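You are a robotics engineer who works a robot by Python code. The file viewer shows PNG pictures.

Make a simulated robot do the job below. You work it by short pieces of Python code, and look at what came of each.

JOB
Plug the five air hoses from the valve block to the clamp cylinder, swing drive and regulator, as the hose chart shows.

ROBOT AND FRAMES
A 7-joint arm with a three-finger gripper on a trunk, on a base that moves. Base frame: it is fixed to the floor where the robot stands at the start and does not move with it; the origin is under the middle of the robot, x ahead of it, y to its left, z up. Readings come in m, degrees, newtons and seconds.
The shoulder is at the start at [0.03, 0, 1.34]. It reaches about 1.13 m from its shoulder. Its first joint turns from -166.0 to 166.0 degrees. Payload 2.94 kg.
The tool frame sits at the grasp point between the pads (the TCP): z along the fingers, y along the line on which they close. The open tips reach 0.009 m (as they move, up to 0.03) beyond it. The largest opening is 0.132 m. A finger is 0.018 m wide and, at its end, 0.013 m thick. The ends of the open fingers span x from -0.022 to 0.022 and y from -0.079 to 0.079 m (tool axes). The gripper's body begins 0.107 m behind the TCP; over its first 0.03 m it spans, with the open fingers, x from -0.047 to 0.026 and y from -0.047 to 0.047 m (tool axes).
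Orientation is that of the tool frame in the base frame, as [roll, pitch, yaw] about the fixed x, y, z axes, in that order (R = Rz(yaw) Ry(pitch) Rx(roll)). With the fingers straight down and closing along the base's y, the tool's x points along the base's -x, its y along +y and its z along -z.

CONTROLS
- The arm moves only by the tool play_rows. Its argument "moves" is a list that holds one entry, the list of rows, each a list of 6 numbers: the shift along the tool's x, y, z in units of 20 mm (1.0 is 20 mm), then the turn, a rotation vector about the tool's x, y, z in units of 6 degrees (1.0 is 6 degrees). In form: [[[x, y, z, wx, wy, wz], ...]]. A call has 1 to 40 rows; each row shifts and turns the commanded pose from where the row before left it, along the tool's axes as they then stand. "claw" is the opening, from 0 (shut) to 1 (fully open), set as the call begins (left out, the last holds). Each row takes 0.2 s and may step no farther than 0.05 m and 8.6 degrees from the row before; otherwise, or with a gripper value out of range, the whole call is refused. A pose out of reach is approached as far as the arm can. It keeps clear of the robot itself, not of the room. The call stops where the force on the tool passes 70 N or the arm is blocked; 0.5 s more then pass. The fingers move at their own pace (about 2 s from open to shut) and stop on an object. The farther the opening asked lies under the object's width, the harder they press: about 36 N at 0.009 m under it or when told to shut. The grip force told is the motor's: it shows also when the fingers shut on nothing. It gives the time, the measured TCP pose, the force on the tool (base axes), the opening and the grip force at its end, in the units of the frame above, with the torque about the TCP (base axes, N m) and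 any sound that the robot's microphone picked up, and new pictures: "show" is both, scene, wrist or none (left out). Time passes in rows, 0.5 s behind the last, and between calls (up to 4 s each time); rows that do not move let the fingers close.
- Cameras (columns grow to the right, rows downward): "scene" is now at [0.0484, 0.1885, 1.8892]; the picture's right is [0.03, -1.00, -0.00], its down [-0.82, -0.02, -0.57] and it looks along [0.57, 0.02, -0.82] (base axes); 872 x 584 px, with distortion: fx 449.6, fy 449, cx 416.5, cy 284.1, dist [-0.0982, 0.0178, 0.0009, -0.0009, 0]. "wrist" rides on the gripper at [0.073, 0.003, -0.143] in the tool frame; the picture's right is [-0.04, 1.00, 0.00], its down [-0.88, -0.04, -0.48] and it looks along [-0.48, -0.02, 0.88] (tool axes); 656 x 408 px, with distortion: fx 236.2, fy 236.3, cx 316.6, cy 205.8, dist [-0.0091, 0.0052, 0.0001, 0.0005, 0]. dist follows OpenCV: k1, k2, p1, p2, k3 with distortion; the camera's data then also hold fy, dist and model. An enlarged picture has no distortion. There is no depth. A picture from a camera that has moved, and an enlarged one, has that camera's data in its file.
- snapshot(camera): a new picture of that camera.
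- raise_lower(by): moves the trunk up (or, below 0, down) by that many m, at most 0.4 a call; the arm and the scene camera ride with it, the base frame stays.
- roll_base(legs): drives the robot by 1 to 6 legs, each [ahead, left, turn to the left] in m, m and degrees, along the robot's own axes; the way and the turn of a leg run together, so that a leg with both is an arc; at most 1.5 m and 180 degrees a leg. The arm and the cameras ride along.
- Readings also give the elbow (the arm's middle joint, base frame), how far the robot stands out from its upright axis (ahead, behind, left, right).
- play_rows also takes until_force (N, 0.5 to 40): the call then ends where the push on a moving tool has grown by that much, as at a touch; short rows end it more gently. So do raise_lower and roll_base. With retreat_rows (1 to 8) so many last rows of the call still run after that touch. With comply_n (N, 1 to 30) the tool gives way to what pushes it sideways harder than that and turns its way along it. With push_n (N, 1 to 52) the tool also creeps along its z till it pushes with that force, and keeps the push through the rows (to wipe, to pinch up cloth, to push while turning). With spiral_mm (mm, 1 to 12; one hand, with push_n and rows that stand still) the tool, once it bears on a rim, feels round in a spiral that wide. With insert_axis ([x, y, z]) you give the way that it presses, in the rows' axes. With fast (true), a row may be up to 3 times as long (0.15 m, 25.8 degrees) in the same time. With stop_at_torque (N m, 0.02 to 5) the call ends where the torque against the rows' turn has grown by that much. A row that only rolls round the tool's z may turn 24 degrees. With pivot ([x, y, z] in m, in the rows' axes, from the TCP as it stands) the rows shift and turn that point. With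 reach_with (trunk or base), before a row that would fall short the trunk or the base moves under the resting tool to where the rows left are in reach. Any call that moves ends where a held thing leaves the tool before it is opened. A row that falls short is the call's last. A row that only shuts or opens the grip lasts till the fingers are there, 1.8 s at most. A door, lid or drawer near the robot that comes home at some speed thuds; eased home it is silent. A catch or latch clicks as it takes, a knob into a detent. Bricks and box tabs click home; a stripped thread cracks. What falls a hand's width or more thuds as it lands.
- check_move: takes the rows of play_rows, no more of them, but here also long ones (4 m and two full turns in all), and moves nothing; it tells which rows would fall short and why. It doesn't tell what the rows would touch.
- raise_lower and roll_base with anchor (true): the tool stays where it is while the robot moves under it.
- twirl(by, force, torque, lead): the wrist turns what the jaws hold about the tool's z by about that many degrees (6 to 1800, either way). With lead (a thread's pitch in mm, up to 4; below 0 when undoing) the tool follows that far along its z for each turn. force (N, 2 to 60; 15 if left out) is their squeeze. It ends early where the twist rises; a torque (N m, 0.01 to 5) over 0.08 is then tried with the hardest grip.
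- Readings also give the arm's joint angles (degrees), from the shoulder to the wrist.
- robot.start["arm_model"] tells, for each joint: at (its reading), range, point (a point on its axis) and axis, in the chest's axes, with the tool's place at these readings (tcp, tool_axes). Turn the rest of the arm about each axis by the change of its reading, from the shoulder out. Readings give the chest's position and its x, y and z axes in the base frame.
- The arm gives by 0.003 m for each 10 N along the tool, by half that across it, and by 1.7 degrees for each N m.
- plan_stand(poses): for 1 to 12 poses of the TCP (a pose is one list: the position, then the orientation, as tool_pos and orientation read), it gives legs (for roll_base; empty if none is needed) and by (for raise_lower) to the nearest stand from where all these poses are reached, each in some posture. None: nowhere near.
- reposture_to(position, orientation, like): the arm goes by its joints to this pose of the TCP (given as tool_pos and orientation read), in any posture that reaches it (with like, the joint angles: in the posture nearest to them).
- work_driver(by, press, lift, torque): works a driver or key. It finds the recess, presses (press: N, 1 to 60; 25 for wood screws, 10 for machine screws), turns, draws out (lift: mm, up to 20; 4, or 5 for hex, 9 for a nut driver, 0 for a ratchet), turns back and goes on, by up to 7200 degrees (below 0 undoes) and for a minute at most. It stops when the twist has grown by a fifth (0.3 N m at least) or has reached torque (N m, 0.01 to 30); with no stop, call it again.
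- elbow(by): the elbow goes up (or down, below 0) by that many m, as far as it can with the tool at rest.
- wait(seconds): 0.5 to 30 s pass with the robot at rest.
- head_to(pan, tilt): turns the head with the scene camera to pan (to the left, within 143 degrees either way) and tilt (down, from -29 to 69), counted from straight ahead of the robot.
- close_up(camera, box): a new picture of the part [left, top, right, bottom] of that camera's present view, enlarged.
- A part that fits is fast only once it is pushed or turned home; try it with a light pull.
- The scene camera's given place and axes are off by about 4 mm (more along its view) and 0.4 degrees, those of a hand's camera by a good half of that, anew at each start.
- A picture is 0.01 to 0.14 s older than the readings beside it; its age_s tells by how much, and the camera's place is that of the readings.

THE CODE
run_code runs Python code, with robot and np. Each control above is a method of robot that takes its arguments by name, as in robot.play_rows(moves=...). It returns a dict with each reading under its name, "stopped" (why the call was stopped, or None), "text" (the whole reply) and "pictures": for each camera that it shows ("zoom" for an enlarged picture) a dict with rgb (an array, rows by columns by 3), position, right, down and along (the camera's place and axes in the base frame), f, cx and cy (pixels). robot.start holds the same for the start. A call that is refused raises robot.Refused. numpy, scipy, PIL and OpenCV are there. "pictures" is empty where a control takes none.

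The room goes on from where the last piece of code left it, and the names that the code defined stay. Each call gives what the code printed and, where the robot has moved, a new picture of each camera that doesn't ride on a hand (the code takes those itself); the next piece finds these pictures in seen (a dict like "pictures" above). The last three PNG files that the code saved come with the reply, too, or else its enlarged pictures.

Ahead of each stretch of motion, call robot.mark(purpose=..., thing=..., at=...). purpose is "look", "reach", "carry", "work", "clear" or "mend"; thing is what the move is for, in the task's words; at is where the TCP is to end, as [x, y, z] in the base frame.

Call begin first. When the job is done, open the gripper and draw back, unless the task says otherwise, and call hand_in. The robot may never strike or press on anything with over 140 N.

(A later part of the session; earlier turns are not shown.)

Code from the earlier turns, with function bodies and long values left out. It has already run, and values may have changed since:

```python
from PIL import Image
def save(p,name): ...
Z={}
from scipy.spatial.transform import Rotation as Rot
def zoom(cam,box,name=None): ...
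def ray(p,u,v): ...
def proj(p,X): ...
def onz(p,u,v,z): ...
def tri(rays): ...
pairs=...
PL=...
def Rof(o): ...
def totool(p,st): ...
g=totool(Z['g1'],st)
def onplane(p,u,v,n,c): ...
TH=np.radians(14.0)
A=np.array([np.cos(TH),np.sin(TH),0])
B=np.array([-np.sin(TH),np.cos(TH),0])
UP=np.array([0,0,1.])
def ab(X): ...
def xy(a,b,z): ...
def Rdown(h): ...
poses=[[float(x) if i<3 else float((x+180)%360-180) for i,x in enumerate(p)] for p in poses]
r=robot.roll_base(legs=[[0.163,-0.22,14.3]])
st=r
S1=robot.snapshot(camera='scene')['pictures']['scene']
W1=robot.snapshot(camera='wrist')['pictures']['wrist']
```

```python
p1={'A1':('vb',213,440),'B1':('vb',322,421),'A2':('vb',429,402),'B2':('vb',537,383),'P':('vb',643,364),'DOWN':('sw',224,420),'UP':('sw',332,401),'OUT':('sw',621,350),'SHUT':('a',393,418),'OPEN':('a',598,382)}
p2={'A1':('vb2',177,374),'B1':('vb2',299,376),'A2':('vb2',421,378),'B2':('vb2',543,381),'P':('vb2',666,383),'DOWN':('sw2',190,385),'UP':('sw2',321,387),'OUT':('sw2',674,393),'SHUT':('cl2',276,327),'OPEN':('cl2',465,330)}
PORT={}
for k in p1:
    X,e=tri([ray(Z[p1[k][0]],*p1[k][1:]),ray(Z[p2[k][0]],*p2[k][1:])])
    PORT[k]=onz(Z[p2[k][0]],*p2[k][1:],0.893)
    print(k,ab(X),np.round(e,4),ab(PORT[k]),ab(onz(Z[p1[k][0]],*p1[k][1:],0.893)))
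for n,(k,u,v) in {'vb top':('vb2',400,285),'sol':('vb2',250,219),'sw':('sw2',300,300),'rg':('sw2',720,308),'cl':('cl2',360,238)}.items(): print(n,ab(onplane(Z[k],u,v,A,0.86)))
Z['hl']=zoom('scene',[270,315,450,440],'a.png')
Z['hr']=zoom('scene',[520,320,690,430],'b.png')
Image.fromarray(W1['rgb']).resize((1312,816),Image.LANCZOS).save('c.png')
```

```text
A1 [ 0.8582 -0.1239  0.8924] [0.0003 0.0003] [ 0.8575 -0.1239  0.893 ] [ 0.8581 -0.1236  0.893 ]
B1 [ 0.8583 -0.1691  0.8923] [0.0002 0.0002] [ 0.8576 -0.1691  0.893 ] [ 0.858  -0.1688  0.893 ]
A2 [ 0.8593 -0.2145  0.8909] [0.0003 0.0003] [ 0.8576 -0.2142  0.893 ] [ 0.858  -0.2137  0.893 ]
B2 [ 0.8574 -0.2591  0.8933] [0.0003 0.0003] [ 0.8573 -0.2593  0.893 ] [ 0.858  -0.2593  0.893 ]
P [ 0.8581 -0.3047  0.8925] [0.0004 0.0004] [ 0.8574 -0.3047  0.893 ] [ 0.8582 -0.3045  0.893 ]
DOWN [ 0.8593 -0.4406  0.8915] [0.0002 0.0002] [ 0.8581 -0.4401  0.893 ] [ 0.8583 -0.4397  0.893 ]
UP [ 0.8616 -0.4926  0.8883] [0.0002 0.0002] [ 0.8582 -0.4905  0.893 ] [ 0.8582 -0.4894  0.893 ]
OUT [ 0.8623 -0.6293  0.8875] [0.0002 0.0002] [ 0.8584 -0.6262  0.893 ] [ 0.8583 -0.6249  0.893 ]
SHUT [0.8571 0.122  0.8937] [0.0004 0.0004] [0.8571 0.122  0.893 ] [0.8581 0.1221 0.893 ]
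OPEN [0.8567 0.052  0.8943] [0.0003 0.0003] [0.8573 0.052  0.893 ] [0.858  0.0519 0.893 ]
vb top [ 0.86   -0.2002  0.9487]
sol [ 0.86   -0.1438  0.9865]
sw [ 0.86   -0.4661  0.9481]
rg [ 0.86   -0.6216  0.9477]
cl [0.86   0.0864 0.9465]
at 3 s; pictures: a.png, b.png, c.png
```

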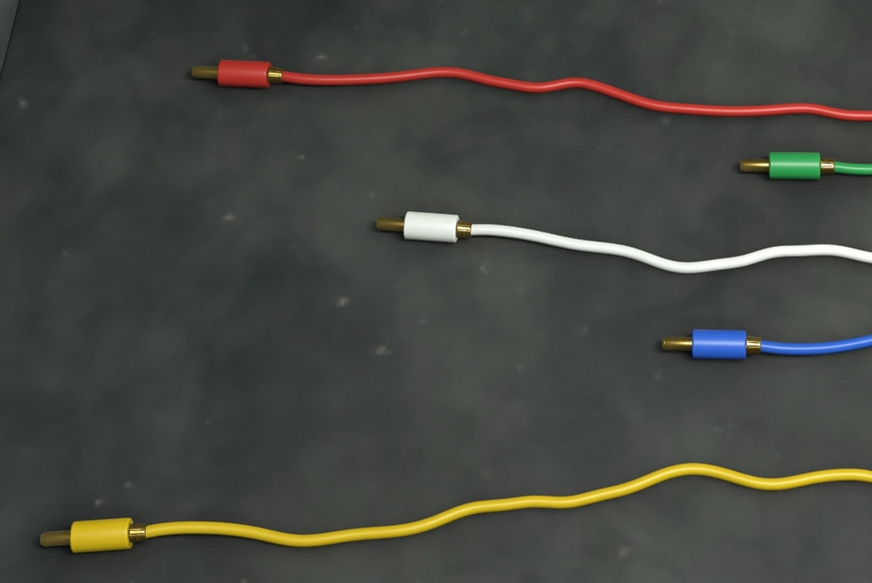

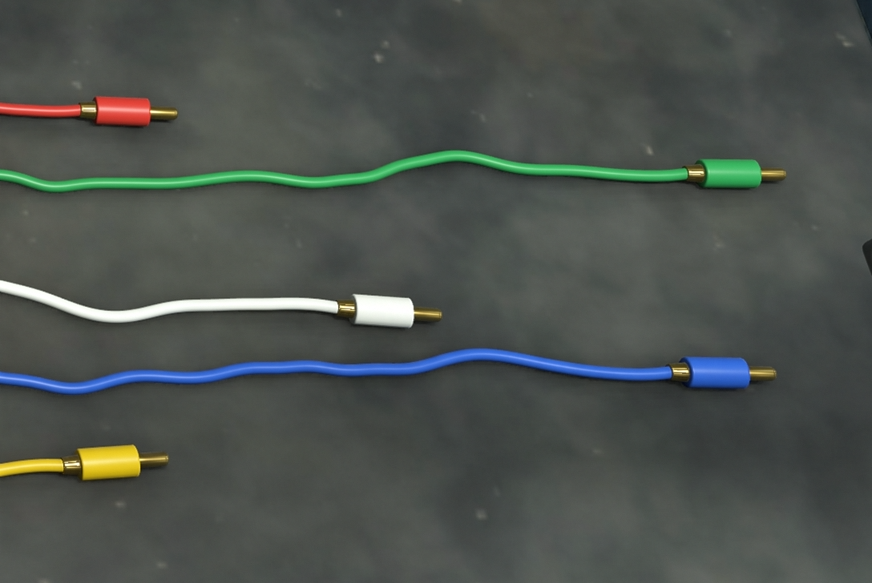

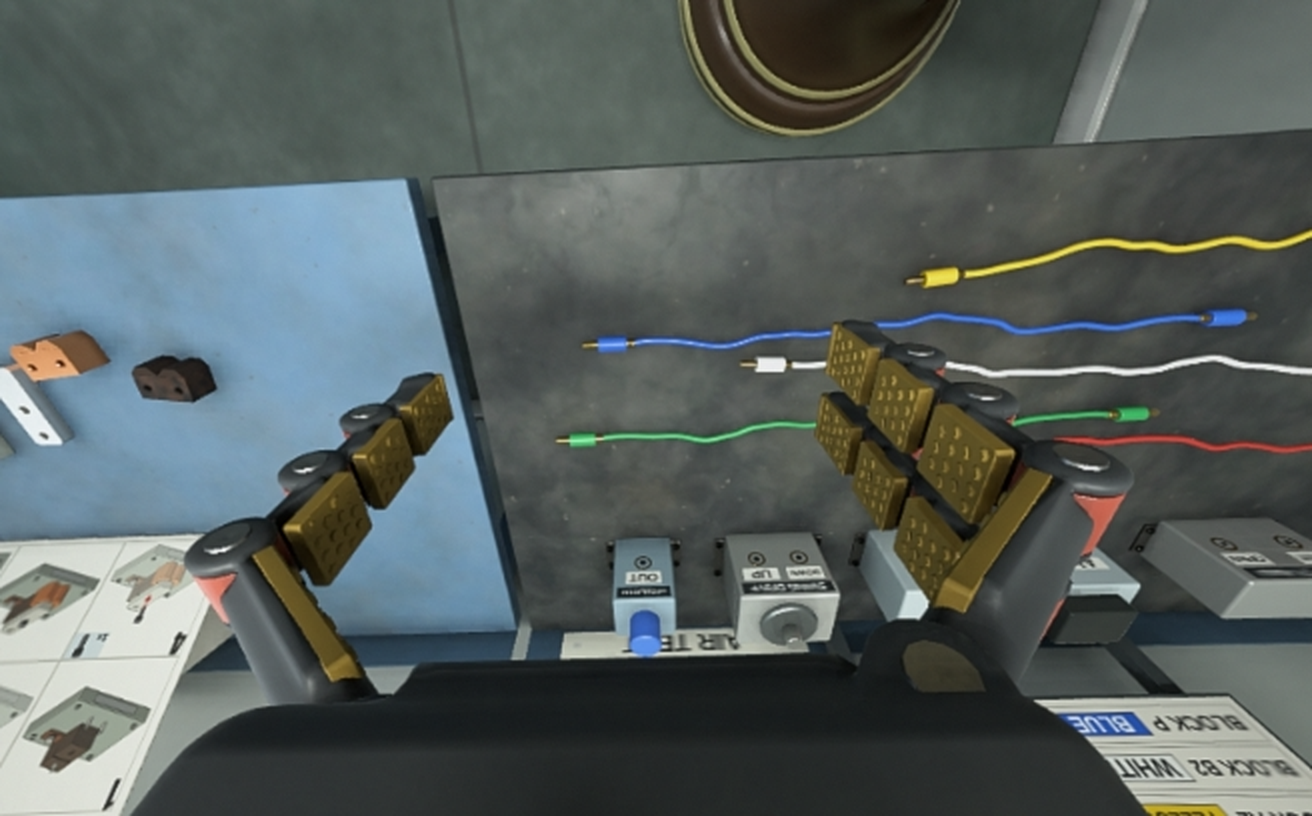

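```python
PL2={'redL':('hl',(192,72),(219,73),(269,75),(283,76)),'greenL':('hl',(740,166),(769,165),(820,166),(834,167)),'whiteL':('hl',(377,225),(404,226),(457,228),(471,230)),'blueL':('hl',(662,344),(692,344),(746,345),(760,347)),'yelL':('hl',(41,539),(71,537),(130,534),(146,532)),
'redR':('hr',(178,114),(150,113),(96,111),(81,110)),'greenR':('hr',(786,175),(760,175),(703,173),(687,174)),'whiteR':('hr',(442,316),(413,314),(355,309),(338,308)),'blueR':('hr',(776,374),(749,374),(689,372),(672,373)),'yelR':('hr',(168,460),(139,461),(80,464),(64,466))}
for n,v in PL2.items():
    P=[onz(Z[v[0]],*q,0.859) for q in v[1:]]
    d=P[0]-P[3]
    print(n,ab((P[1]+P[2])/2),np.degrees(np.arctan2(d[1],d[0])).round(1),[float(round(np.linalg.norm(P[i]-P[i+1]),4)) for i in range(3)])
print('post',ab(onz(Z['cl2'],728,152,0.851)))
for q in [(401,156),(404,233)]: print(ab(onplane(S1,*q,A,0.965)))
from scipy.interpolate import CubicSpline, PchipInterpolator
def cur():
    return np.array(st['tool_pos'],float),Rof(st['orientation'])
def heading(R): return np.degrees(np.arctan2(-R[1,0],-R[0,0]))
def rows_from(poses,start=None):
    p,R=start if start is not None else cur(); rows=[]
    for q,Q in poses:
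        d=R.T@(q-p); w=Rot.from_matrix(R.T@Q).as_rotvec(degrees=True)
        rows.append([float(x) for x in (*(d/0.02),*(w/6))]); p,R=q,Q
    return rows
def path(wps,start=None,v=0.042,w=7.5,ramp=3,nmin=2):
    """wps: list of (pos,R); smooth curve through them, eased at both ends"""
    p0,R0=start if start is not None else cur()
    P=[p0]+[np.array(x[0],float) for x in wps]; Rs=[R0]+[x[1] for x in wps]
    rv=[np.zeros(3)]
    for Q in Rs[1:]: rv.append(Rot.from_matrix(Q@R0.T).as_rotvec(degrees=True))
    c=[0]
    for i in range(1,len(P)): c.append(c[-1]+max(np.linalg.norm(P[i]-P[i-1])/v,np.linalg.norm(rv[i]-rv[i-1])/w,1e-3))
    f=PchipInterpolator(c,np.hstack([np.array(P),np.array(rv)]))
    s=np.linspace(0,c[-1],600); Y=f(s)
    cost=np.r_[0,np.cumsum(np.maximum(np.linalg.norm(np.diff(Y[:,:3],axis=0),axis=1)/v,np.linalg.norm(np.diff(Y[:,3:],axis=0),axis=1)/w)+1e-9)]
    n=nmin
    while True:
        sp=np.array([min(1,(i+1)/(ramp+0.0),(n-i)/(ramp+1.0)) for i in range(n)])
        if sp.sum()>=cost[-1]: break
        n+=1
    ss=np.interp(np.cumsum(sp)/sp.sum()*cost[-1],cost,s); Y=f(ss)
    return [(y[:3],Rot.from_rotvec(y[3:],degrees=True).as_matrix()@R0) for y in Y]
LOG=[]
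def play(poses,**kw):
    global st
    rows=rows_from(poses); r=robot.play_rows(moves=[rows],**kw); st=r; LOG.append(r)
    p,R=cur()
    print(len(rows),'rows; t',r['t'],'ab',ab(p),'err',(ab(p)-ab(poses[-1][0])),'ori',r['orientation'],'hd',round(heading(R),2),'F(ab)',ab(r['wrist_force']).round(1),'M',r['moment'],'w',r['grip_width'],r['finger_force'],'stop',r['stopped'])
    extra=[l for l in r['text'].split('\n') if not l.startswith(('t:','tool_pos','orientation','wrist_force','moment','grip_width','finger_force','elbow','trunk travel','robot x','stands out','chest','head pan'))]
    print('   ',' | '.join(extra))
    return r
for nm,(p,h) in {'redL':(xy(0.748,0.214,0.88),103),'SHUT':(xy(0.836,0.122,0.915),14),'OUT':(xy(0.836,-0.626,0.915),14),'greenR':(xy(0.703,-0.676,0.88),-76),'yelL':(xy(0.486,0.246,0.88),108),'yelR':(xy(0.541,-0.33,0.88),-72)}.items():
    ps=path([(p,Rdown(h))]); print(nm,len(ps),robot.check_move(moves=[rows_from(ps)])['text'])
```

```text
redL [0.7476 0.2225 0.859 ] 102.4 [0.0156, 0.0288, 0.0081]
greenL [ 0.6967 -0.0924  0.859 ] 104.6 [0.0161, 0.0284, 0.0078]
whiteL [0.6553 0.1064 0.859 ] 102.0 [0.0148, 0.0291, 0.0078]
blueL [ 0.5917 -0.0523  0.859 ] 103.4 [0.0158, 0.0285, 0.0074]
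yelL [0.4852 0.2549 0.859 ] 109.1 [0.0148, 0.0293, 0.0079]
redR [ 0.7324 -0.3715  0.859 ] -77.4 [0.015, 0.0289, 0.008]
greenR [ 0.7026 -0.6874  0.859 ] -75.4 [0.0137, 0.0297, 0.0086]
whiteR [ 0.6215 -0.4878  0.859 ] -79.5 [0.0145, 0.0289, 0.0085]
blueR [ 0.5926 -0.648   0.859 ] -75.3 [0.0135, 0.0296, 0.0087]
yelR [ 0.5404 -0.3378  0.859 ] -71.4 [0.0142, 0.029, 0.008]
post [ 0.9736 -0.0433  0.851 ]
[ 0.965  -0.0002  1.2554]
[ 0.965  -0.0005  1.0028]
redL 25 every row is in reach
SHUT 23 every row is in reach
OUT 13 every row is in reach
greenR 15 every row is in reach
yelL 25 every row is in reach
yelR 14 every row is in reach
at 3 s; pictures: scene
```

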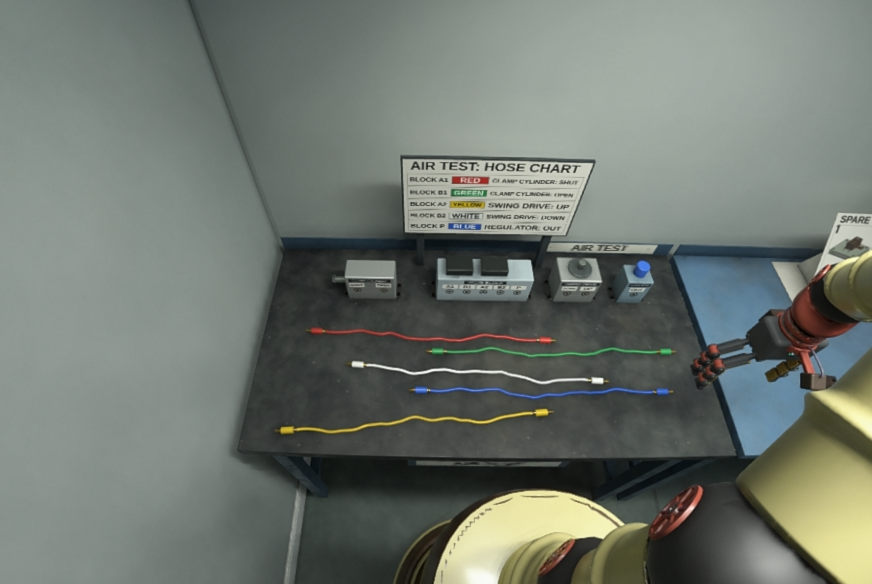

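```python
def dirh(h): return np.array([np.cos(np.radians(h)),np.sin(np.radians(h)),0])
g=xy(0.7476,0.2225,0.88)-0.009*dirh(102.4)
robot.mark(purpose="reach",thing="red hose, left plug",at=[float(x) for x in g])
r=play(path([(xy(0.72,0.12,1.0),Rdown(95)),(g+UP*0.045,Rdown(102.4))]),claw=0.25)
OBS=[]
def wshot(box=None,name='a.png'):
    p=robot.snapshot(camera='wrist')['pictures']['wrist'] if box is None else zoom('wrist',box)
    p['st']={k:st[k] for k in ('tool_pos','orientation','grip_width','t')}
    if name: Image.fromarray(p['rgb']).resize((p['rgb'].shape[1]*2,p['rgb'].shape[0]*2),Image.BICUBIC).save(name)
    return p
Z['h1f']=wshot(None,'a.png'); Z['h1']=wshot([237,130,397,230],'b.png')
```

```text
25 rows; t 8.9 ab [0.7477 0.214  0.9261] err [0.0003 0.0005 0.0011] ori [-179.9, -0.2, -77.9] hd 102.1 F(ab) [ 0.4  0.9 -0.5] M [-0.01, 0.03, 0.0] w 0.0331 0.2 stop None
    joint angles: [-38.4, 55.4, 24.3, 56.0, -0.3, 43.9, -49.6] | joints allow a turn about the tool's z of: [220.0, -120.0]
at 9 s; pictures: scene, a.png, b.png
```

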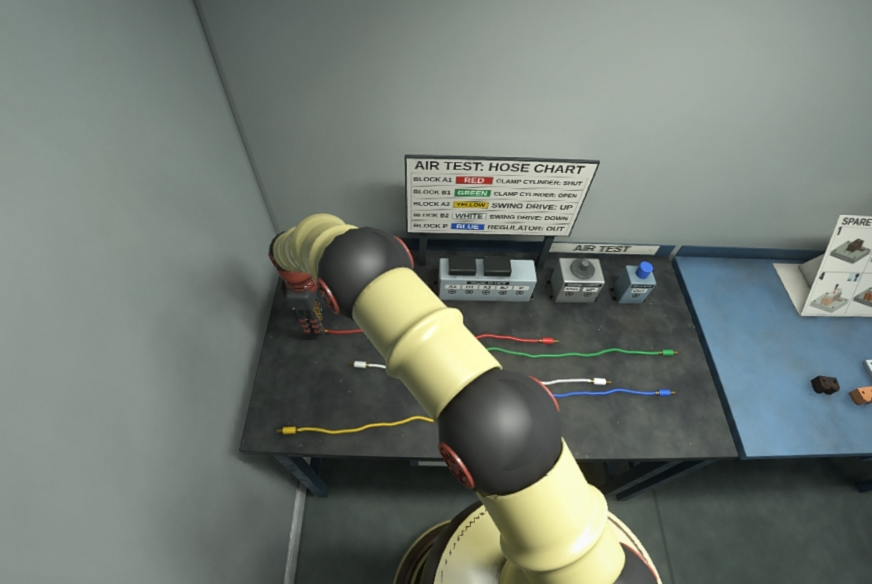

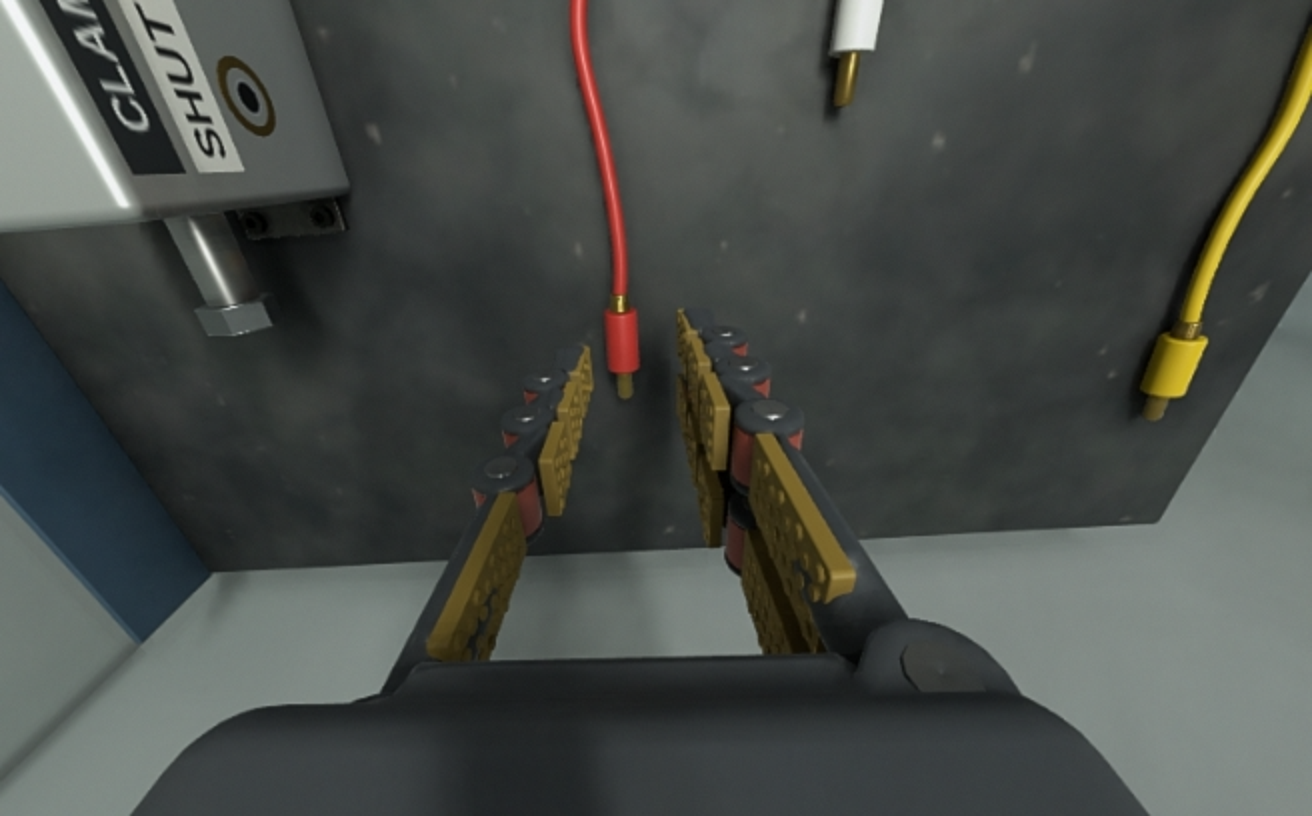

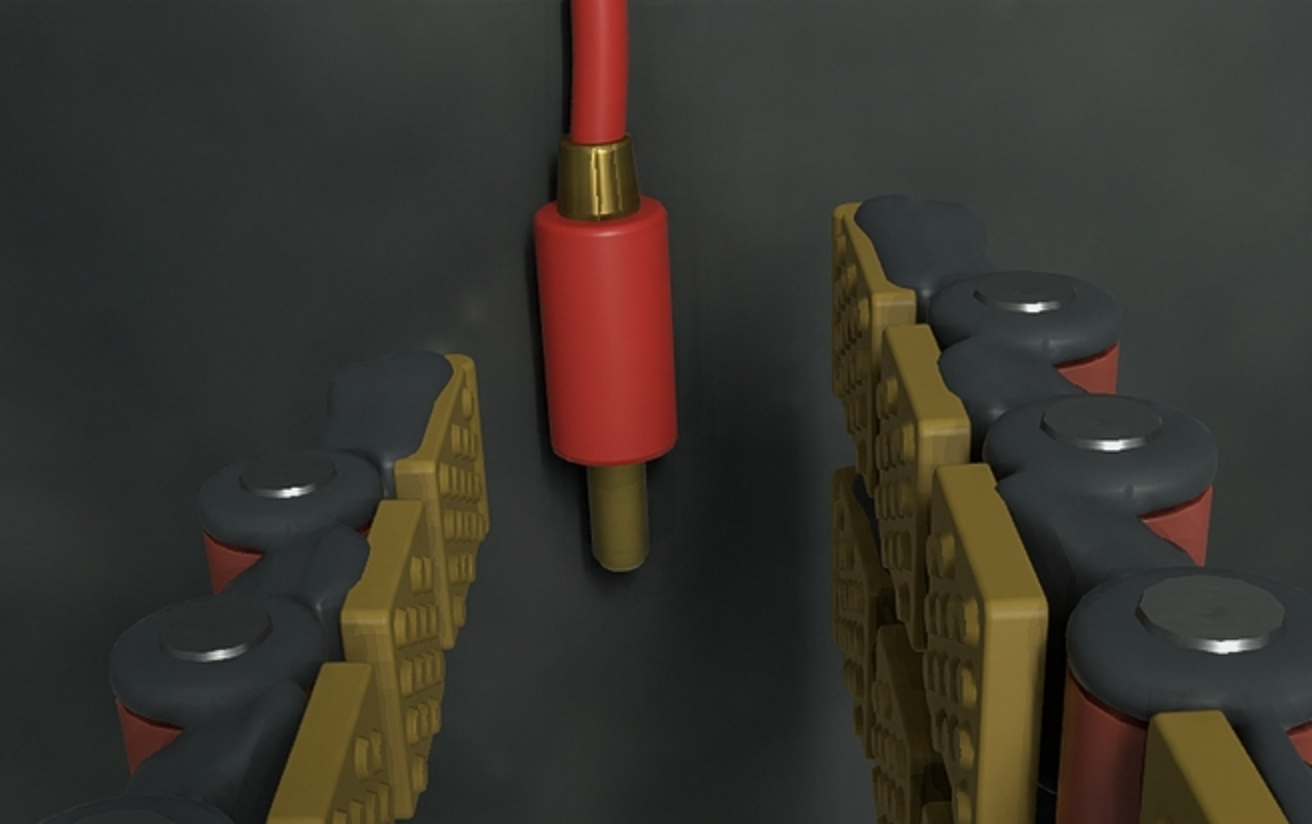

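```python
def h(u,v): return (u-0.5)/2,(v-0.5)/2
p=Z['h1']; T=totool(p,p['st']); print(T['position'],T['right'],T['along'],p['f'])
for nm,q,y in [('R rear top',(833,204),.0165),('R rear bot',(833,395),.0165),('R front top',(833,470),.0165),('R front bot',(836,630),.0165),('th top',(474,355),-.0165),('th bot',(488,530),-.0165)]:
    print(nm,onplane(T,*h(*q),[0,1,0],y),onplane(T,*h(*q),[0,0,1],0.03))
pts=[(620,556),(614,440),(601,215),(597,142)]
for q,s in zip(pts,PL2['redL'][1:]):
    X,e=tri([ray(p,*h(*q)),ray(Z['hl'],*s)]); print(ab(X),np.round(e,4),ab(onz(p,*h(*q),0.859)))
print('dia',np.linalg.norm(onz(p,*h(541,320),0.859)-onz(p,*h(673,313),0.859)),'pin',np.linalg.norm(onz(p,*h(590,500),0.859)-onz(p,*h(647,497),0.859)))
X,e=tri([ray(Z['h1f'],*h(247,96)),ray(Z['cl2'],276,327)]); print('SHUT',ab(X),e)
print('yel',ab(onz(Z['h1f'],*h(1175,366),0.859)))
Z['h1s']=wshot([90,20,170,70],'a.png')
```

```text
[ 0.0705  0.0024 -0.1427] [-0.042   0.9991 -0.0005] [-0.4762 -0.0196  0.8791] 966.6
R rear top [0.0202 0.0165 0.0281] [0.0196 0.0167 0.03  ]
R rear bot [0.002  0.0165 0.0276] [0.0011 0.0167 0.03  ]
R front top [-0.0056  0.0165  0.0274] [-0.0068  0.0167  0.03  ]
R front bot [-0.0209  0.0165  0.0234] [-0.0246  0.0171  0.03  ]
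th top [ 0.0088 -0.0165  0.0238] [ 0.0065 -0.0172  0.03  ]
th bot [-0.0081 -0.0165  0.0222] [-0.0118 -0.0174  0.03  ]
[0.7562 0.256  0.8433] [0.0011 0.0011] [0.7548 0.2471 0.859 ]
[0.7555 0.2397 0.8439] [0.0014 0.0014] [0.7543 0.2319 0.859 ]
[0.7542 0.2102 0.8457] [0.0012 0.0012] [0.7534 0.205  0.859 ]
[0.7539 0.2018 0.8456] [0.0014 0.0014] [0.7532 0.1969 0.859 ]
dia 0.015033978582602836 pin 0.006809472354675152
SHUT [0.8505 0.1198 0.9066] [np.float64(0.002101876177866086), np.float64(0.002101876177866292)]
yel [0.4909 0.2509 0.859 ]
at 9 s; pictures: a.png
```

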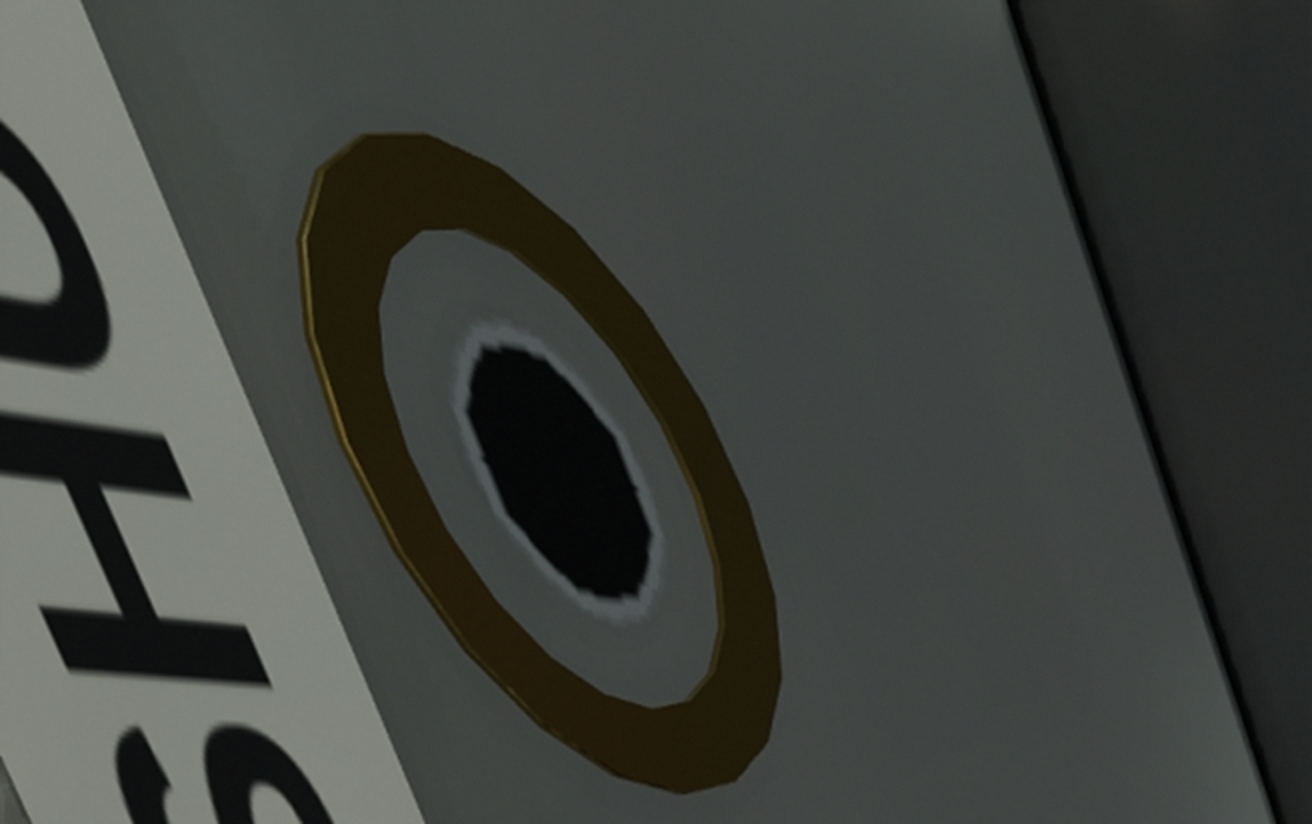

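```python
r=robot.wait(seconds=0.5); print(r['text'])
q=robot.snapshot(camera='wrist')['pictures']['wrist']
for pp in (Z['h1f'],Z['h1'],Z['h1s'],q):
    print(pp['position'],pp['right'],pp['along'],totool(pp,r)['position'])
print(st['tool_pos'],st['orientation'])
print(totool(W1,LOG0) if False else '')
print(totool(W1,{'tool_pos':[0.6427,-0.4823,1.162],'orientation':[179.9,-0.2,-166.1]})['position'])
```

```text
t: 9.4
tool_pos: [0.6738, 0.3887, 0.926]
orientation: [-179.9, -0.2, -77.9]
wrist_force: [-0.5, -0.3, 0.7]
mean force: [-0.14, 0.52, -0.01]
moment: [0.02, 0.0, 0.03]
grip_width: 0.0331
finger_force: 0.0
joint angles: [-38.4, 55.4, 24.3, 56.0, -0.4, 44.0, -49.6]
elbow: [0.4742, 0.1313, 1.4691]
trunk travel left (down, up): [-0.404, 0.136]
robot x, y, heading: [0.1943, -0.2008, 14.1]
stands out: [0.675, 0.271, 0.524, 0.27]
chest position: [0.1979, -0.1929, 1.339]
chest axes: [[0.9709, 0.2396, -0.0055], [-0.2396, 0.9709, -0.0049], [0.0042, 0.006, 1.0]]
head pan, tilt: [1.5, 55.0]
[0.6858 0.3195 1.069 ] [-0.9857 -0.1684 -0.0014] [-0.0785  0.467  -0.8807] [ 0.0707  0.0025 -0.1428]
[0.6858 0.3195 1.069 ] [-0.9857 -0.1684 -0.0014] [-0.0785  0.467  -0.8807] [ 0.0707  0.0025 -0.1428]
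[0.6858 0.3195 1.069 ] [-0.9857 -0.1684 -0.0014] [-0.0785  0.467  -0.8807] [ 0.0707  0.0025 -0.1428]
[0.6858 0.3198 1.0689] [-0.9857 -0.1685 -0.0014] [-0.0785  0.4669 -0.8808] [ 0.0704  0.0025 -0.1427]
[0.6737, 0.3885, 0.9261] [-179.9, -0.2, -77.9]

[ 0.072   0.0045 -0.1429]
at 9 s; pictures: scene
```

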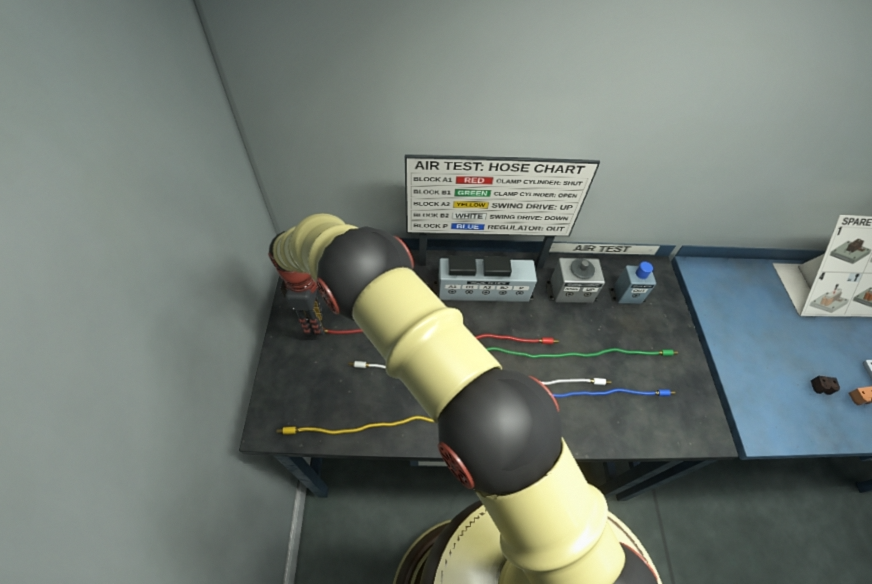

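```python
st=r
from scipy.optimize import least_squares
Z['W1']=W1
OBS=[]  # (pic key, cam, point name, u, v, sigma px)
for k in p1:
    OBS.append((p1[k][0],'s',k,*p1[k][1:],1.5)); OBS.append((p2[k][0],'s',k,*p2[k][1:],1.5))
for D in (PL,PL2):
    for n,v in D.items():
        c=(np.array(v[2])+np.array(v[3]))/2; OBS.append((v[0],'s',n,*c,1.5))
for k,(a,b) in pairs.items():
    OBS.append((b[0],'w',{'shut':'SHUT','open':'OPEN'}.get(k,k),*b[1:],2.0))
for n,q in {'blueR':(612,344),'greenR':(582,440),'whiteR':(770,365),'yelR':(940,277),'blueL':(1228,318),'greenL':(1132,414),'OUT':(643,563),'UP':(756,559),'DOWN':(799,557),'OPEN':(1224,544),'SHUT':(1283,541)}.items(): OBS.append(('W1','w',n,*h(*q),0.7))
OBS+= [('h1','w','redL',*h(607.5,329),3),('h1s','w','SHUT',*h(558,470),6),('h1f','w','yelL',*h(1175,366),1)]
def corr(p,e):
    M=np.stack([p['right'],p['down'],p['along']],1); U,_,Vt=np.linalg.svd(M); M=U@Vt
    q=dict(p); q['position']=p['position']+M@e[:3]; M2=M@Rot.from_rotvec(e[3:]).as_matrix()
    q['right'],q['down'],q['along']=M2.T; return q
def bundle(verbose=True):
    global ES,EW,PT
    names=sorted({o[2] for o in OBS}); X0=[]
    for n in names:
        o=[o for o in OBS if o[2]==n][0]; X0.append(onz(Z[o[0]],o[3],o[4],0.893 if n in PORT else 0.859))
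    keys=sorted({o[0] for o in OBS if o[1]=='w'})
    def res(x):
        es,ew=x[:6],x[6:12]; zp,zq,a0,sl=x[12:16]; X=dict(zip(names,x[16:].reshape(-1,3))); C={}; out=[]
        for k,c,n,u,v,s in OBS:
            if k not in C: C[k]=corr(Z[k],es if c=='s' else ew)
            out+=list((proj(C[k],X[n])[0]-[u,v])/s)
        out+=list(es/[.004,.004,.006,.007,.007,.007])+list(ew/[.0022,.0022,.003,.004,.004,.004])
        for n in names:
            if n in PORT: out+=[(X[n][2]-zp)/0.0002,(X[n]@A-a0-sl*(X[n]@B))/0.0002]
            else: out.append((X[n][2]-zq)/0.0003)
        return np.array(out)
    s=least_squares(res,np.r_[np.zeros(12),0.893,0.859,0.858,0,np.ravel(X0)],loss='soft_l1',x_scale=0.001)
    ES,EW=s.x[:6],s.x[6:12]; PT=dict(zip(names,s.x[16:].reshape(-1,3)))
    cov=np.linalg.inv(s.jac.T@s.jac)
    print('cost',s.cost,len(s.fun),'ES',ES[:3],np.degrees(ES[3:]),'EW',EW[:3],np.degrees(EW[3:]),'zport,zplug,a0,slope',s.x[12:16],np.sqrt(np.diag(cov))[6:16])
    if verbose:
        for n in names: print(n,ab(PT[n]))
        for o,e in zip(OBS,s.fun[:2*len(OBS)].reshape(-1,2)):
            if np.abs(e).max()>1.5: print(o[:3],e)
bundle()
```

```text
cost 15.251062391370061 166 ES [-0.0009 -0.0013  0.009 ] [ 0.1474  0.072  -0.2256] EW [ 0.002   0.0005 -0.0003] [-0.3619 -0.1452 -0.3548] zport,zplug,a0,slope [ 0.8948  0.8603  0.8613 -0.0063] [0.0012 0.0015 0.0025 0.0028 0.0018 0.0017 0.003  0.0028 0.0009 0.002 ]
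A1 [ 0.8621 -0.1239  0.8948]
A2 [ 0.8627 -0.2137  0.8948]
B1 [ 0.8624 -0.1689  0.8948]
B2 [ 0.8629 -0.2588  0.8948]
DOWN [ 0.8641 -0.4386  0.8949]
OPEN [0.861  0.0507 0.8949]
OUT [ 0.8653 -0.6239  0.8948]
P [ 0.8632 -0.3039  0.8948]
SHUT [0.8606 0.1202 0.8948]
UP [ 0.8644 -0.4887  0.8949]
blueL [ 0.5979 -0.0532  0.8604]
blueR [ 0.601  -0.6463  0.8603]
greenL [ 0.7025 -0.0932  0.8603]
greenR [ 0.7109 -0.6858  0.8602]
redL [0.7524 0.2199 0.8602]
redR [ 0.7391 -0.3706  0.8603]
whiteL [0.6604 0.1041 0.8602]
whiteR [ 0.6293 -0.4867  0.8603]
yelL [0.4914 0.251  0.8603]
yelR [ 0.5478 -0.3376  0.8603]
('w1', 'w', 'yelR') [-0.4032  1.5103]
('W1', 'w', 'blueL') [-1.8078 -0.8477]
('W1', 'w', 'SHUT') [ 3.3188 -0.1877]
at 9 s; pictures: none, as the robot has not moved
```

```python
CT=np.array([0.073,0.003,-0.143])
CM=np.stack([[-0.0426,0.9991,0.0],[-0.8786,-0.0374,-0.4760],[-0.4756,-0.0203,0.8794]],1); U,_,Vt=np.linalg.svd(CM); CM=U@Vt
def toolpose(p):
    M=np.stack([p['right'],p['down'],p['along']],1); U,_,Vt=np.linalg.svd(M); R=U@Vt@CM.T
    return p['position']-R@CT,R
def intool(p,e=None):
    q=dict(p); q['position']=CT.copy(); q['right'],q['down'],q['along']=CM.T
    return corr(q,EW if e is None else e)
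for e in (np.zeros(6),EW):
    T=intool(Z['h1'],e); print('--')
    for nm,(qa,qb) in {'tip':((833,204),(474,355)),'padbase':((876,293),(437,460)),'disc1':((1025,289),(289,471)),'disc2':((1102,420),(215,626))}.items():
        oa,da=ray(T,*h(*qa)); ob,db=ray(T,*h(*qb))
        def f(x):
            Xa=oa+da*(x[0]-oa[2])/da[2]; Xb=ob+db*(x[0]-ob[2])/db[2]; return Xa,Xb
        s=least_squares(lambda x:[f(x)[0][0]-f(x)[1][0]-0.013],[0.02]); print(nm,*f(s.x))
tp,tR=toolpose(Z['h1']); print(ab(tp),ab(cur()[0]),heading(tR))
c=corr(Z['h1'],EW)
for q in pts: X=onz(c,*h(*q),0.8602); print(ab(X),tR.T@(X-tp))
```

```text
--
tip [0.0226 0.0171 0.0285] [ 0.0096 -0.0166  0.0285]
padbase [0.0219 0.0187 0.0058] [ 0.0089 -0.0179  0.0058]
disc1 [0.0228 0.0299 0.0024] [ 0.0098 -0.0296  0.0024]
disc2 [ 0.0224  0.0307 -0.0234] [ 0.0094 -0.0306 -0.0234]
--
tip [0.0221 0.018  0.0247] [ 0.0091 -0.015   0.0247]
padbase [0.0217 0.0197 0.002 ] [ 0.0087 -0.0161  0.002 ]
disc1 [ 0.0233  0.0305 -0.0028] [ 0.0103 -0.0272 -0.0028]
disc2 [ 0.0233  0.0312 -0.0283] [ 0.0103 -0.0279 -0.0283]
[0.7483 0.2165 0.9258] [0.7478 0.2141 0.926 ] 102.13751605358529
[0.7537 0.2488 0.8602] [-0.0326 -0.0042  0.0655]
[0.7532 0.2336 0.8602] [-0.0174 -0.0042  0.0656]
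[0.7524 0.2066 0.8602] [ 0.0096 -0.0044  0.0656]
[0.7522 0.1985 0.8602] [ 0.0177 -0.0044  0.0657]
at 9 s; pictures: none, as the robot has not moved
```

```python
FOB=[('h1',h(833,204),(0.022,0.0167,0.0285)),('h1',h(474,355),(0.009,-0.0167,0.0285))]
def bundle(verbose=True):
    global ES,EW,PT,ZP,ZQ,A0,SL
    names=sorted({o[2] for o in OBS}); X0=[]
    for n in names:
        o=[o for o in OBS if o[2]==n][0]; X0.append(onz(Z[o[0]],o[3],o[4],0.893 if n in PORT else 0.859))
    def res(x):
        es,ew=x[:6],x[6:12]; zp,zq,a0,sl=x[12:16]; X=dict(zip(names,x[16:].reshape(-1,3))); C={}; out=[]
        for k,c,n,u,v,s in OBS:
            if k not in C: C[k]=corr(Z[k],es if c=='s' else ew)
            out+=list((proj(C[k],X[n])[0]-[u,v])/s)
        for k,q,Xt in FOB: out+=list((proj(intool(Z[k],ew),np.array(Xt))[0]-q)/[1.5,3])
        out+=list(es/[.004,.004,.006,.007,.007,.007])+list(ew/[.0022,.0022,.003,.004,.004,.004])
        for n in names:
            if n in PORT: out+=[(X[n][2]-zp)/0.0002,(X[n]@A-a0-sl*(X[n]@B))/0.0002]
            else: out.append((X[n][2]-zq)/0.0003)
        return np.array(out)
    s=least_squares(res,np.r_[np.zeros(12),0.893,0.859,0.858,0,np.ravel(X0)],loss='soft_l1',x_scale=0.001)
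    ES,EW=s.x[:6],s.x[6:12]; PT=dict(zip(names,s.x[16:].reshape(-1,3))); ZP,ZQ,A0,SL=s.x[12:16]
    cov=np.linalg.inv(s.jac.T@s.jac)
    print('cost',round(s.cost,1),len(s.fun),'ES',ES[:3],np.degrees(ES[3:]),'EW',EW[:3],np.degrees(EW[3:]),'\nzport,zplug,a0,slope',s.x[12:16],np.sqrt(np.diag(cov))[6:16])
    if verbose:
        for n in names: print(n,ab(PT[n]),end='; ')
        print()
        for o,e in zip(OBS,s.fun[:2*len(OBS)].reshape(-1,2)):
            if np.abs(e).max()>1.5: print(o[:3],e)
bundle()
c=corr(Z['h1'],EW)
for q in pts: X=onz(c,*h(*q),ZQ); print(ab(X),tR.T@(X-tp))
```

```text
cost 16.8 170 ES [ 0.0006 -0.0012  0.0085] [ 0.1521  0.0275 -0.1927] EW [ 0.0003 -0.0009  0.0008] [-0.4599 -0.1016 -0.3191] 
zport,zplug,a0,slope [ 0.8941  0.8588  0.8618 -0.0055] [0.0004 0.0007 0.0015 0.0026 0.0015 0.0015 0.002  0.0018 0.0008 0.0019]
A1 [ 0.8625 -0.1247  0.8941]; A2 [ 0.863  -0.2144  0.8941]; B1 [ 0.8627 -0.1697  0.8941]; B2 [ 0.8632 -0.2596  0.8941]; DOWN [ 0.8642 -0.4395  0.8941]; OPEN [0.8616 0.0501 0.8942]; OUT [ 0.8653 -0.6248  0.8941]; P [ 0.8635 -0.3047  0.8941]; SHUT [0.8612 0.1198 0.8941]; UP [ 0.8645 -0.4896  0.8941]; blueL [ 0.5984 -0.0539  0.8588]; blueR [ 0.6012 -0.6476  0.8587]; greenL [ 0.7031 -0.0938  0.8588]; greenR [ 0.7113 -0.6871  0.8587]; redL [0.7535 0.2196 0.8587]; redR [ 0.7396 -0.3717  0.8588]; whiteL [0.661  0.1037 0.8587]; whiteR [ 0.6295 -0.4879  0.8587]; yelL [0.4919 0.2509 0.8587]; yelR [ 0.548  -0.3386  0.8588]; 
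('w1', 'w', 'yelR') [-0.3562  1.5302]
('W1', 'w', 'blueL') [-2.0734 -0.7568]
('W1', 'w', 'SHUT') [ 3.2837 -0.1734]
[0.7551 0.2483 0.8588] [-0.0322 -0.0057  0.067 ]
[0.7546 0.2331 0.8588] [-0.0169 -0.0057  0.067 ]
[0.7538 0.2061 0.8588] [ 0.01   -0.0058  0.0671]
[0.7536 0.198  0.8588] [ 0.0181 -0.0058  0.0671]
at 9 s; pictures: none, as the robot has not moved
```

```python
def cur():
    return toolpose(robot.snapshot(camera='wrist')['pictures']['wrist'])
def line(p,q,R,n): return [(p+(q-p)*(i+1)/n,R) for i in range(n)]
p0,R0=cur(); 
face=onz(c,*h(*pts[1]),ZQ); Rg=Rdown(102.3)
g=face-0.023*dirh(102.3); g[2]=0.886
ps=path([(g+UP*0.018,Rg),(g,Rg)],start=(p0,R0),v=0.012,ramp=2)
ps+=line(g,g-UP*0.012,Rg,10); ps.append((ps[-1][0]+UP*0.002,Rg))
r=play(ps,until_force=3,retreat_rows=1)
Z['g1f']=wshot(None,'a.png'); Z['g1']=wshot([237,130,397,230],'b.png')
```

```text
16 rows; t 14.0 ab [0.7548 0.2087 0.8821] err [ 0.0009 -0.0014  0.0061] ori [179.9, 0.0, -77.4] hd 102.46 F(ab) [ 0.1 -0.1 -0.6] M [-0.01, -0.07, 0.01] w 0.0331 0.1 stop None
    joint angles: [-37.6, 59.9, 24.4, 53.4, 0.2, 41.8, -51.3] | joints allow a turn about the tool's z of: [220.0, -120.0] | a touch in row 14; it went on from row 16
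at 14 s; pictures: scene, a.png, b.png
```

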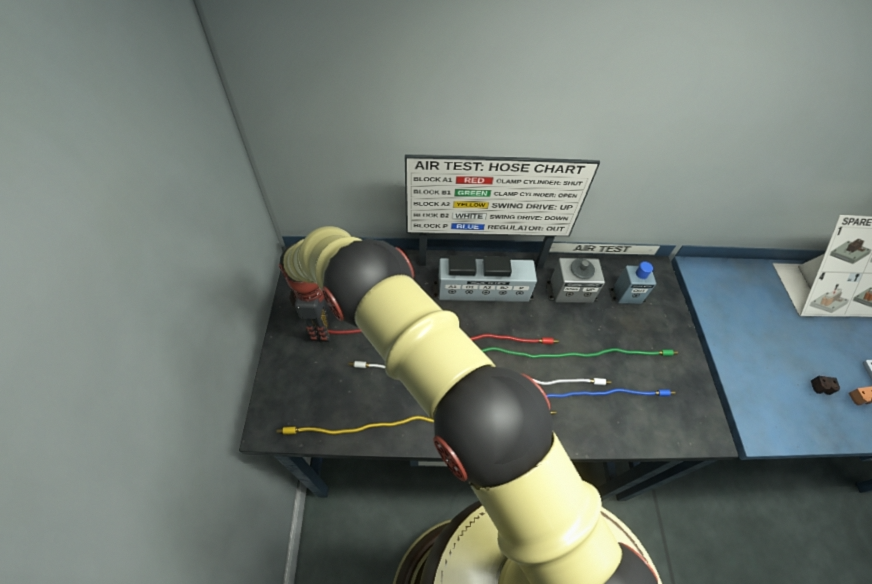

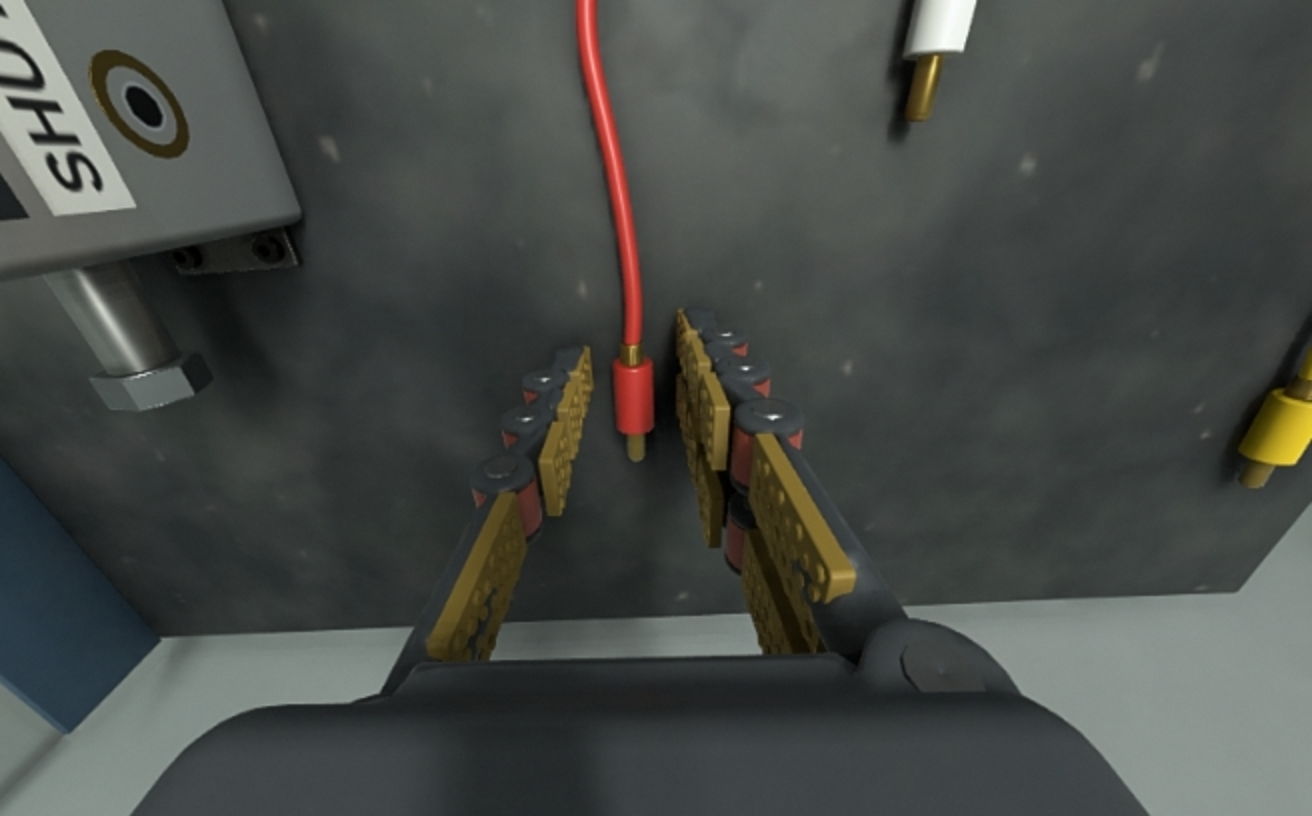

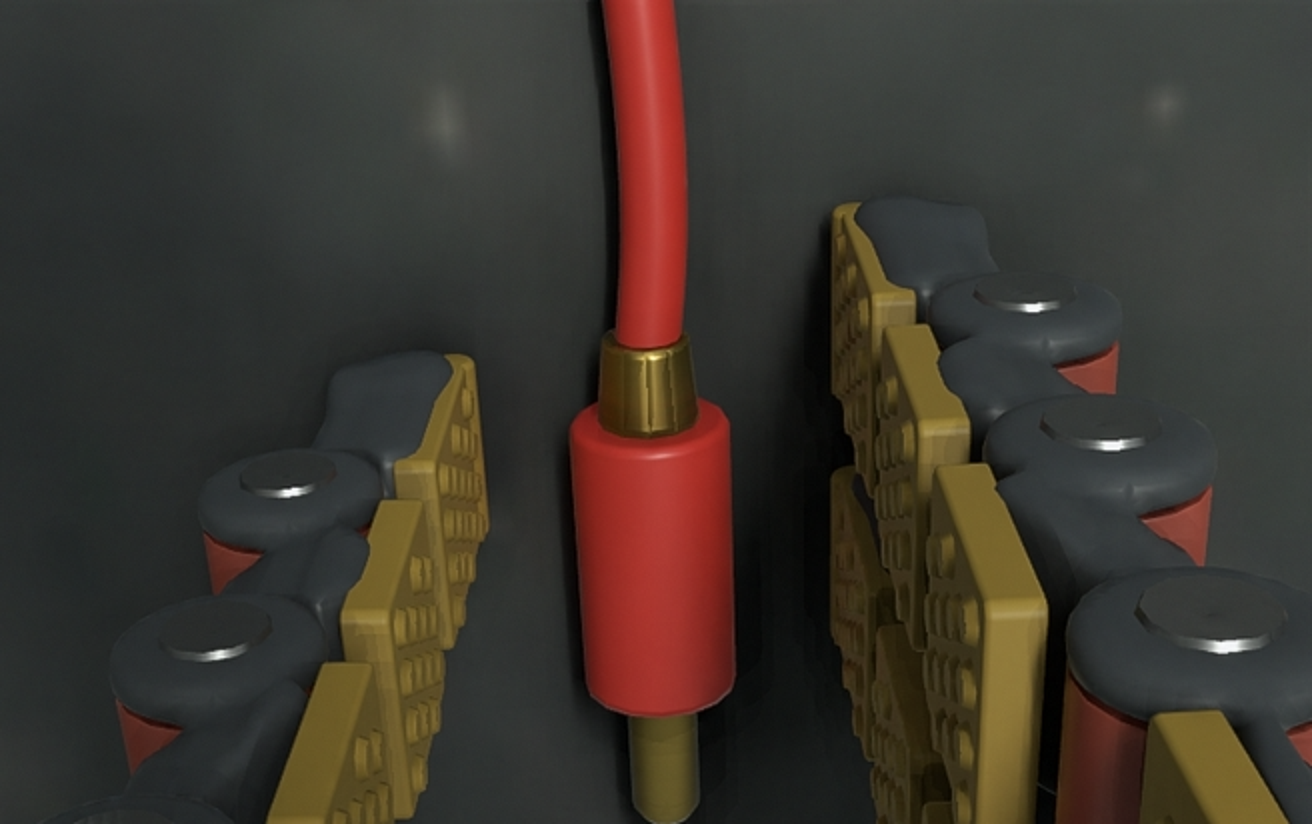

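```python
from PIL import ImageDraw
def circ(c,d,r,n=40):
    e1=np.cross(d,[0.01,0.02,1]); e1/=np.linalg.norm(e1); e2=np.cross(d,e1); t=np.linspace(0,2*np.pi,n)
    return c+r*(np.outer(np.cos(t),e1)+np.outer(np.sin(t),e2))
LB,RB,LP,RP=0.028,0.0075,0.016,0.0035
def overlay(p,cam,face,d,name,extra=()):
    im=Image.fromarray(p['rgb']).resize((p['rgb'].shape[1]*2,p['rgb'].shape[0]*2),Image.BICUBIC); dr=ImageDraw.Draw(im)
    cs=[] if face is None else [circ(face,d,RB),circ(face-LB*d,d,RB),circ(face+LP*d,d,RP),circ(face-(LB+0.008)*d,d,0.004)]
    for C in cs+list(extra): dr.line([tuple(x) for x in proj(cam,C)*2+0.5],fill=(0,255,255),width=1)
    im.save(name)
p=Z['g1']; tp,tR=toolpose(p); c=corr(p,EW); print(ab(tp))
for q in [(666,803),(661,680),(650,428)]: X=onz(c,*h(*q),ZQ); print(ab(X),tR.T@(X-tp))
f=onz(c,*h(661,680),ZQ); d=f-onz(c,*h(650,428),ZQ); d/=np.linalg.norm(d)
Z['g1']=p=wshot([247,150,387,240],None); c=corr(p,EW)
overlay(p,c,f,d,'a.png')
```

```text
[0.7548 0.2087 0.8821]
[0.7563 0.2476 0.8588] [-0.0388 -0.0004  0.0235]
[0.7559 0.2328 0.8588] [-0.0241 -0.0004  0.0235]
[0.7552 0.2057 0.8588] [ 0.003  -0.0004  0.0234]
at 14 s; pictures: a.png
```

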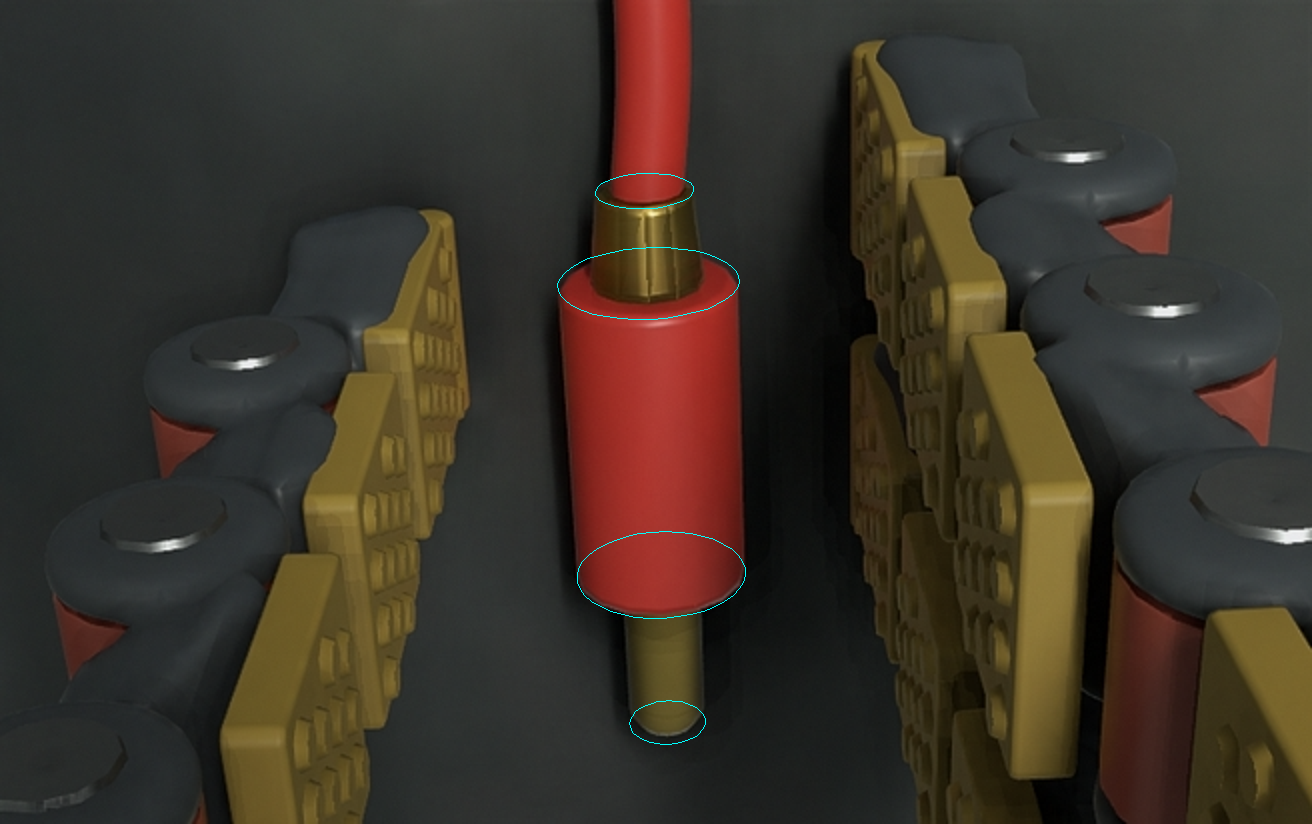

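```python
p0,R0=cur(); q=p0+R0@np.array([-0.0015,0,0])
r=play([(q,R0)]*4,claw=0.04)
BOXG=[247,150,387,240]
Z['g1c']=p=wshot(BOXG,None); T=intool(p)
overlay(p,T,np.array([-0.0226,0,0.0234]),np.array([-1.,0,0]),'a.png')
```

```text
4 rows; t 14.8 ab [0.755  0.2106 0.8804] err [ 0.0001  0.0004 -0.0018] ori [179.8, 0.0, -77.4] hd 102.61 F(ab) [-0.   0.4  0.3] M [0.02, 0.01, 0.05] w 0.0146 17.0 stop None
    mean force: [0.04, 0.2, -0.14] | joint angles: [-37.6, 60.2, 24.2, 53.1, 0.2, 42.1, -51.2] | joints allow a turn about the tool's z of: [220.0, -120.0]
at 15 s; pictures: scene, a.png
```

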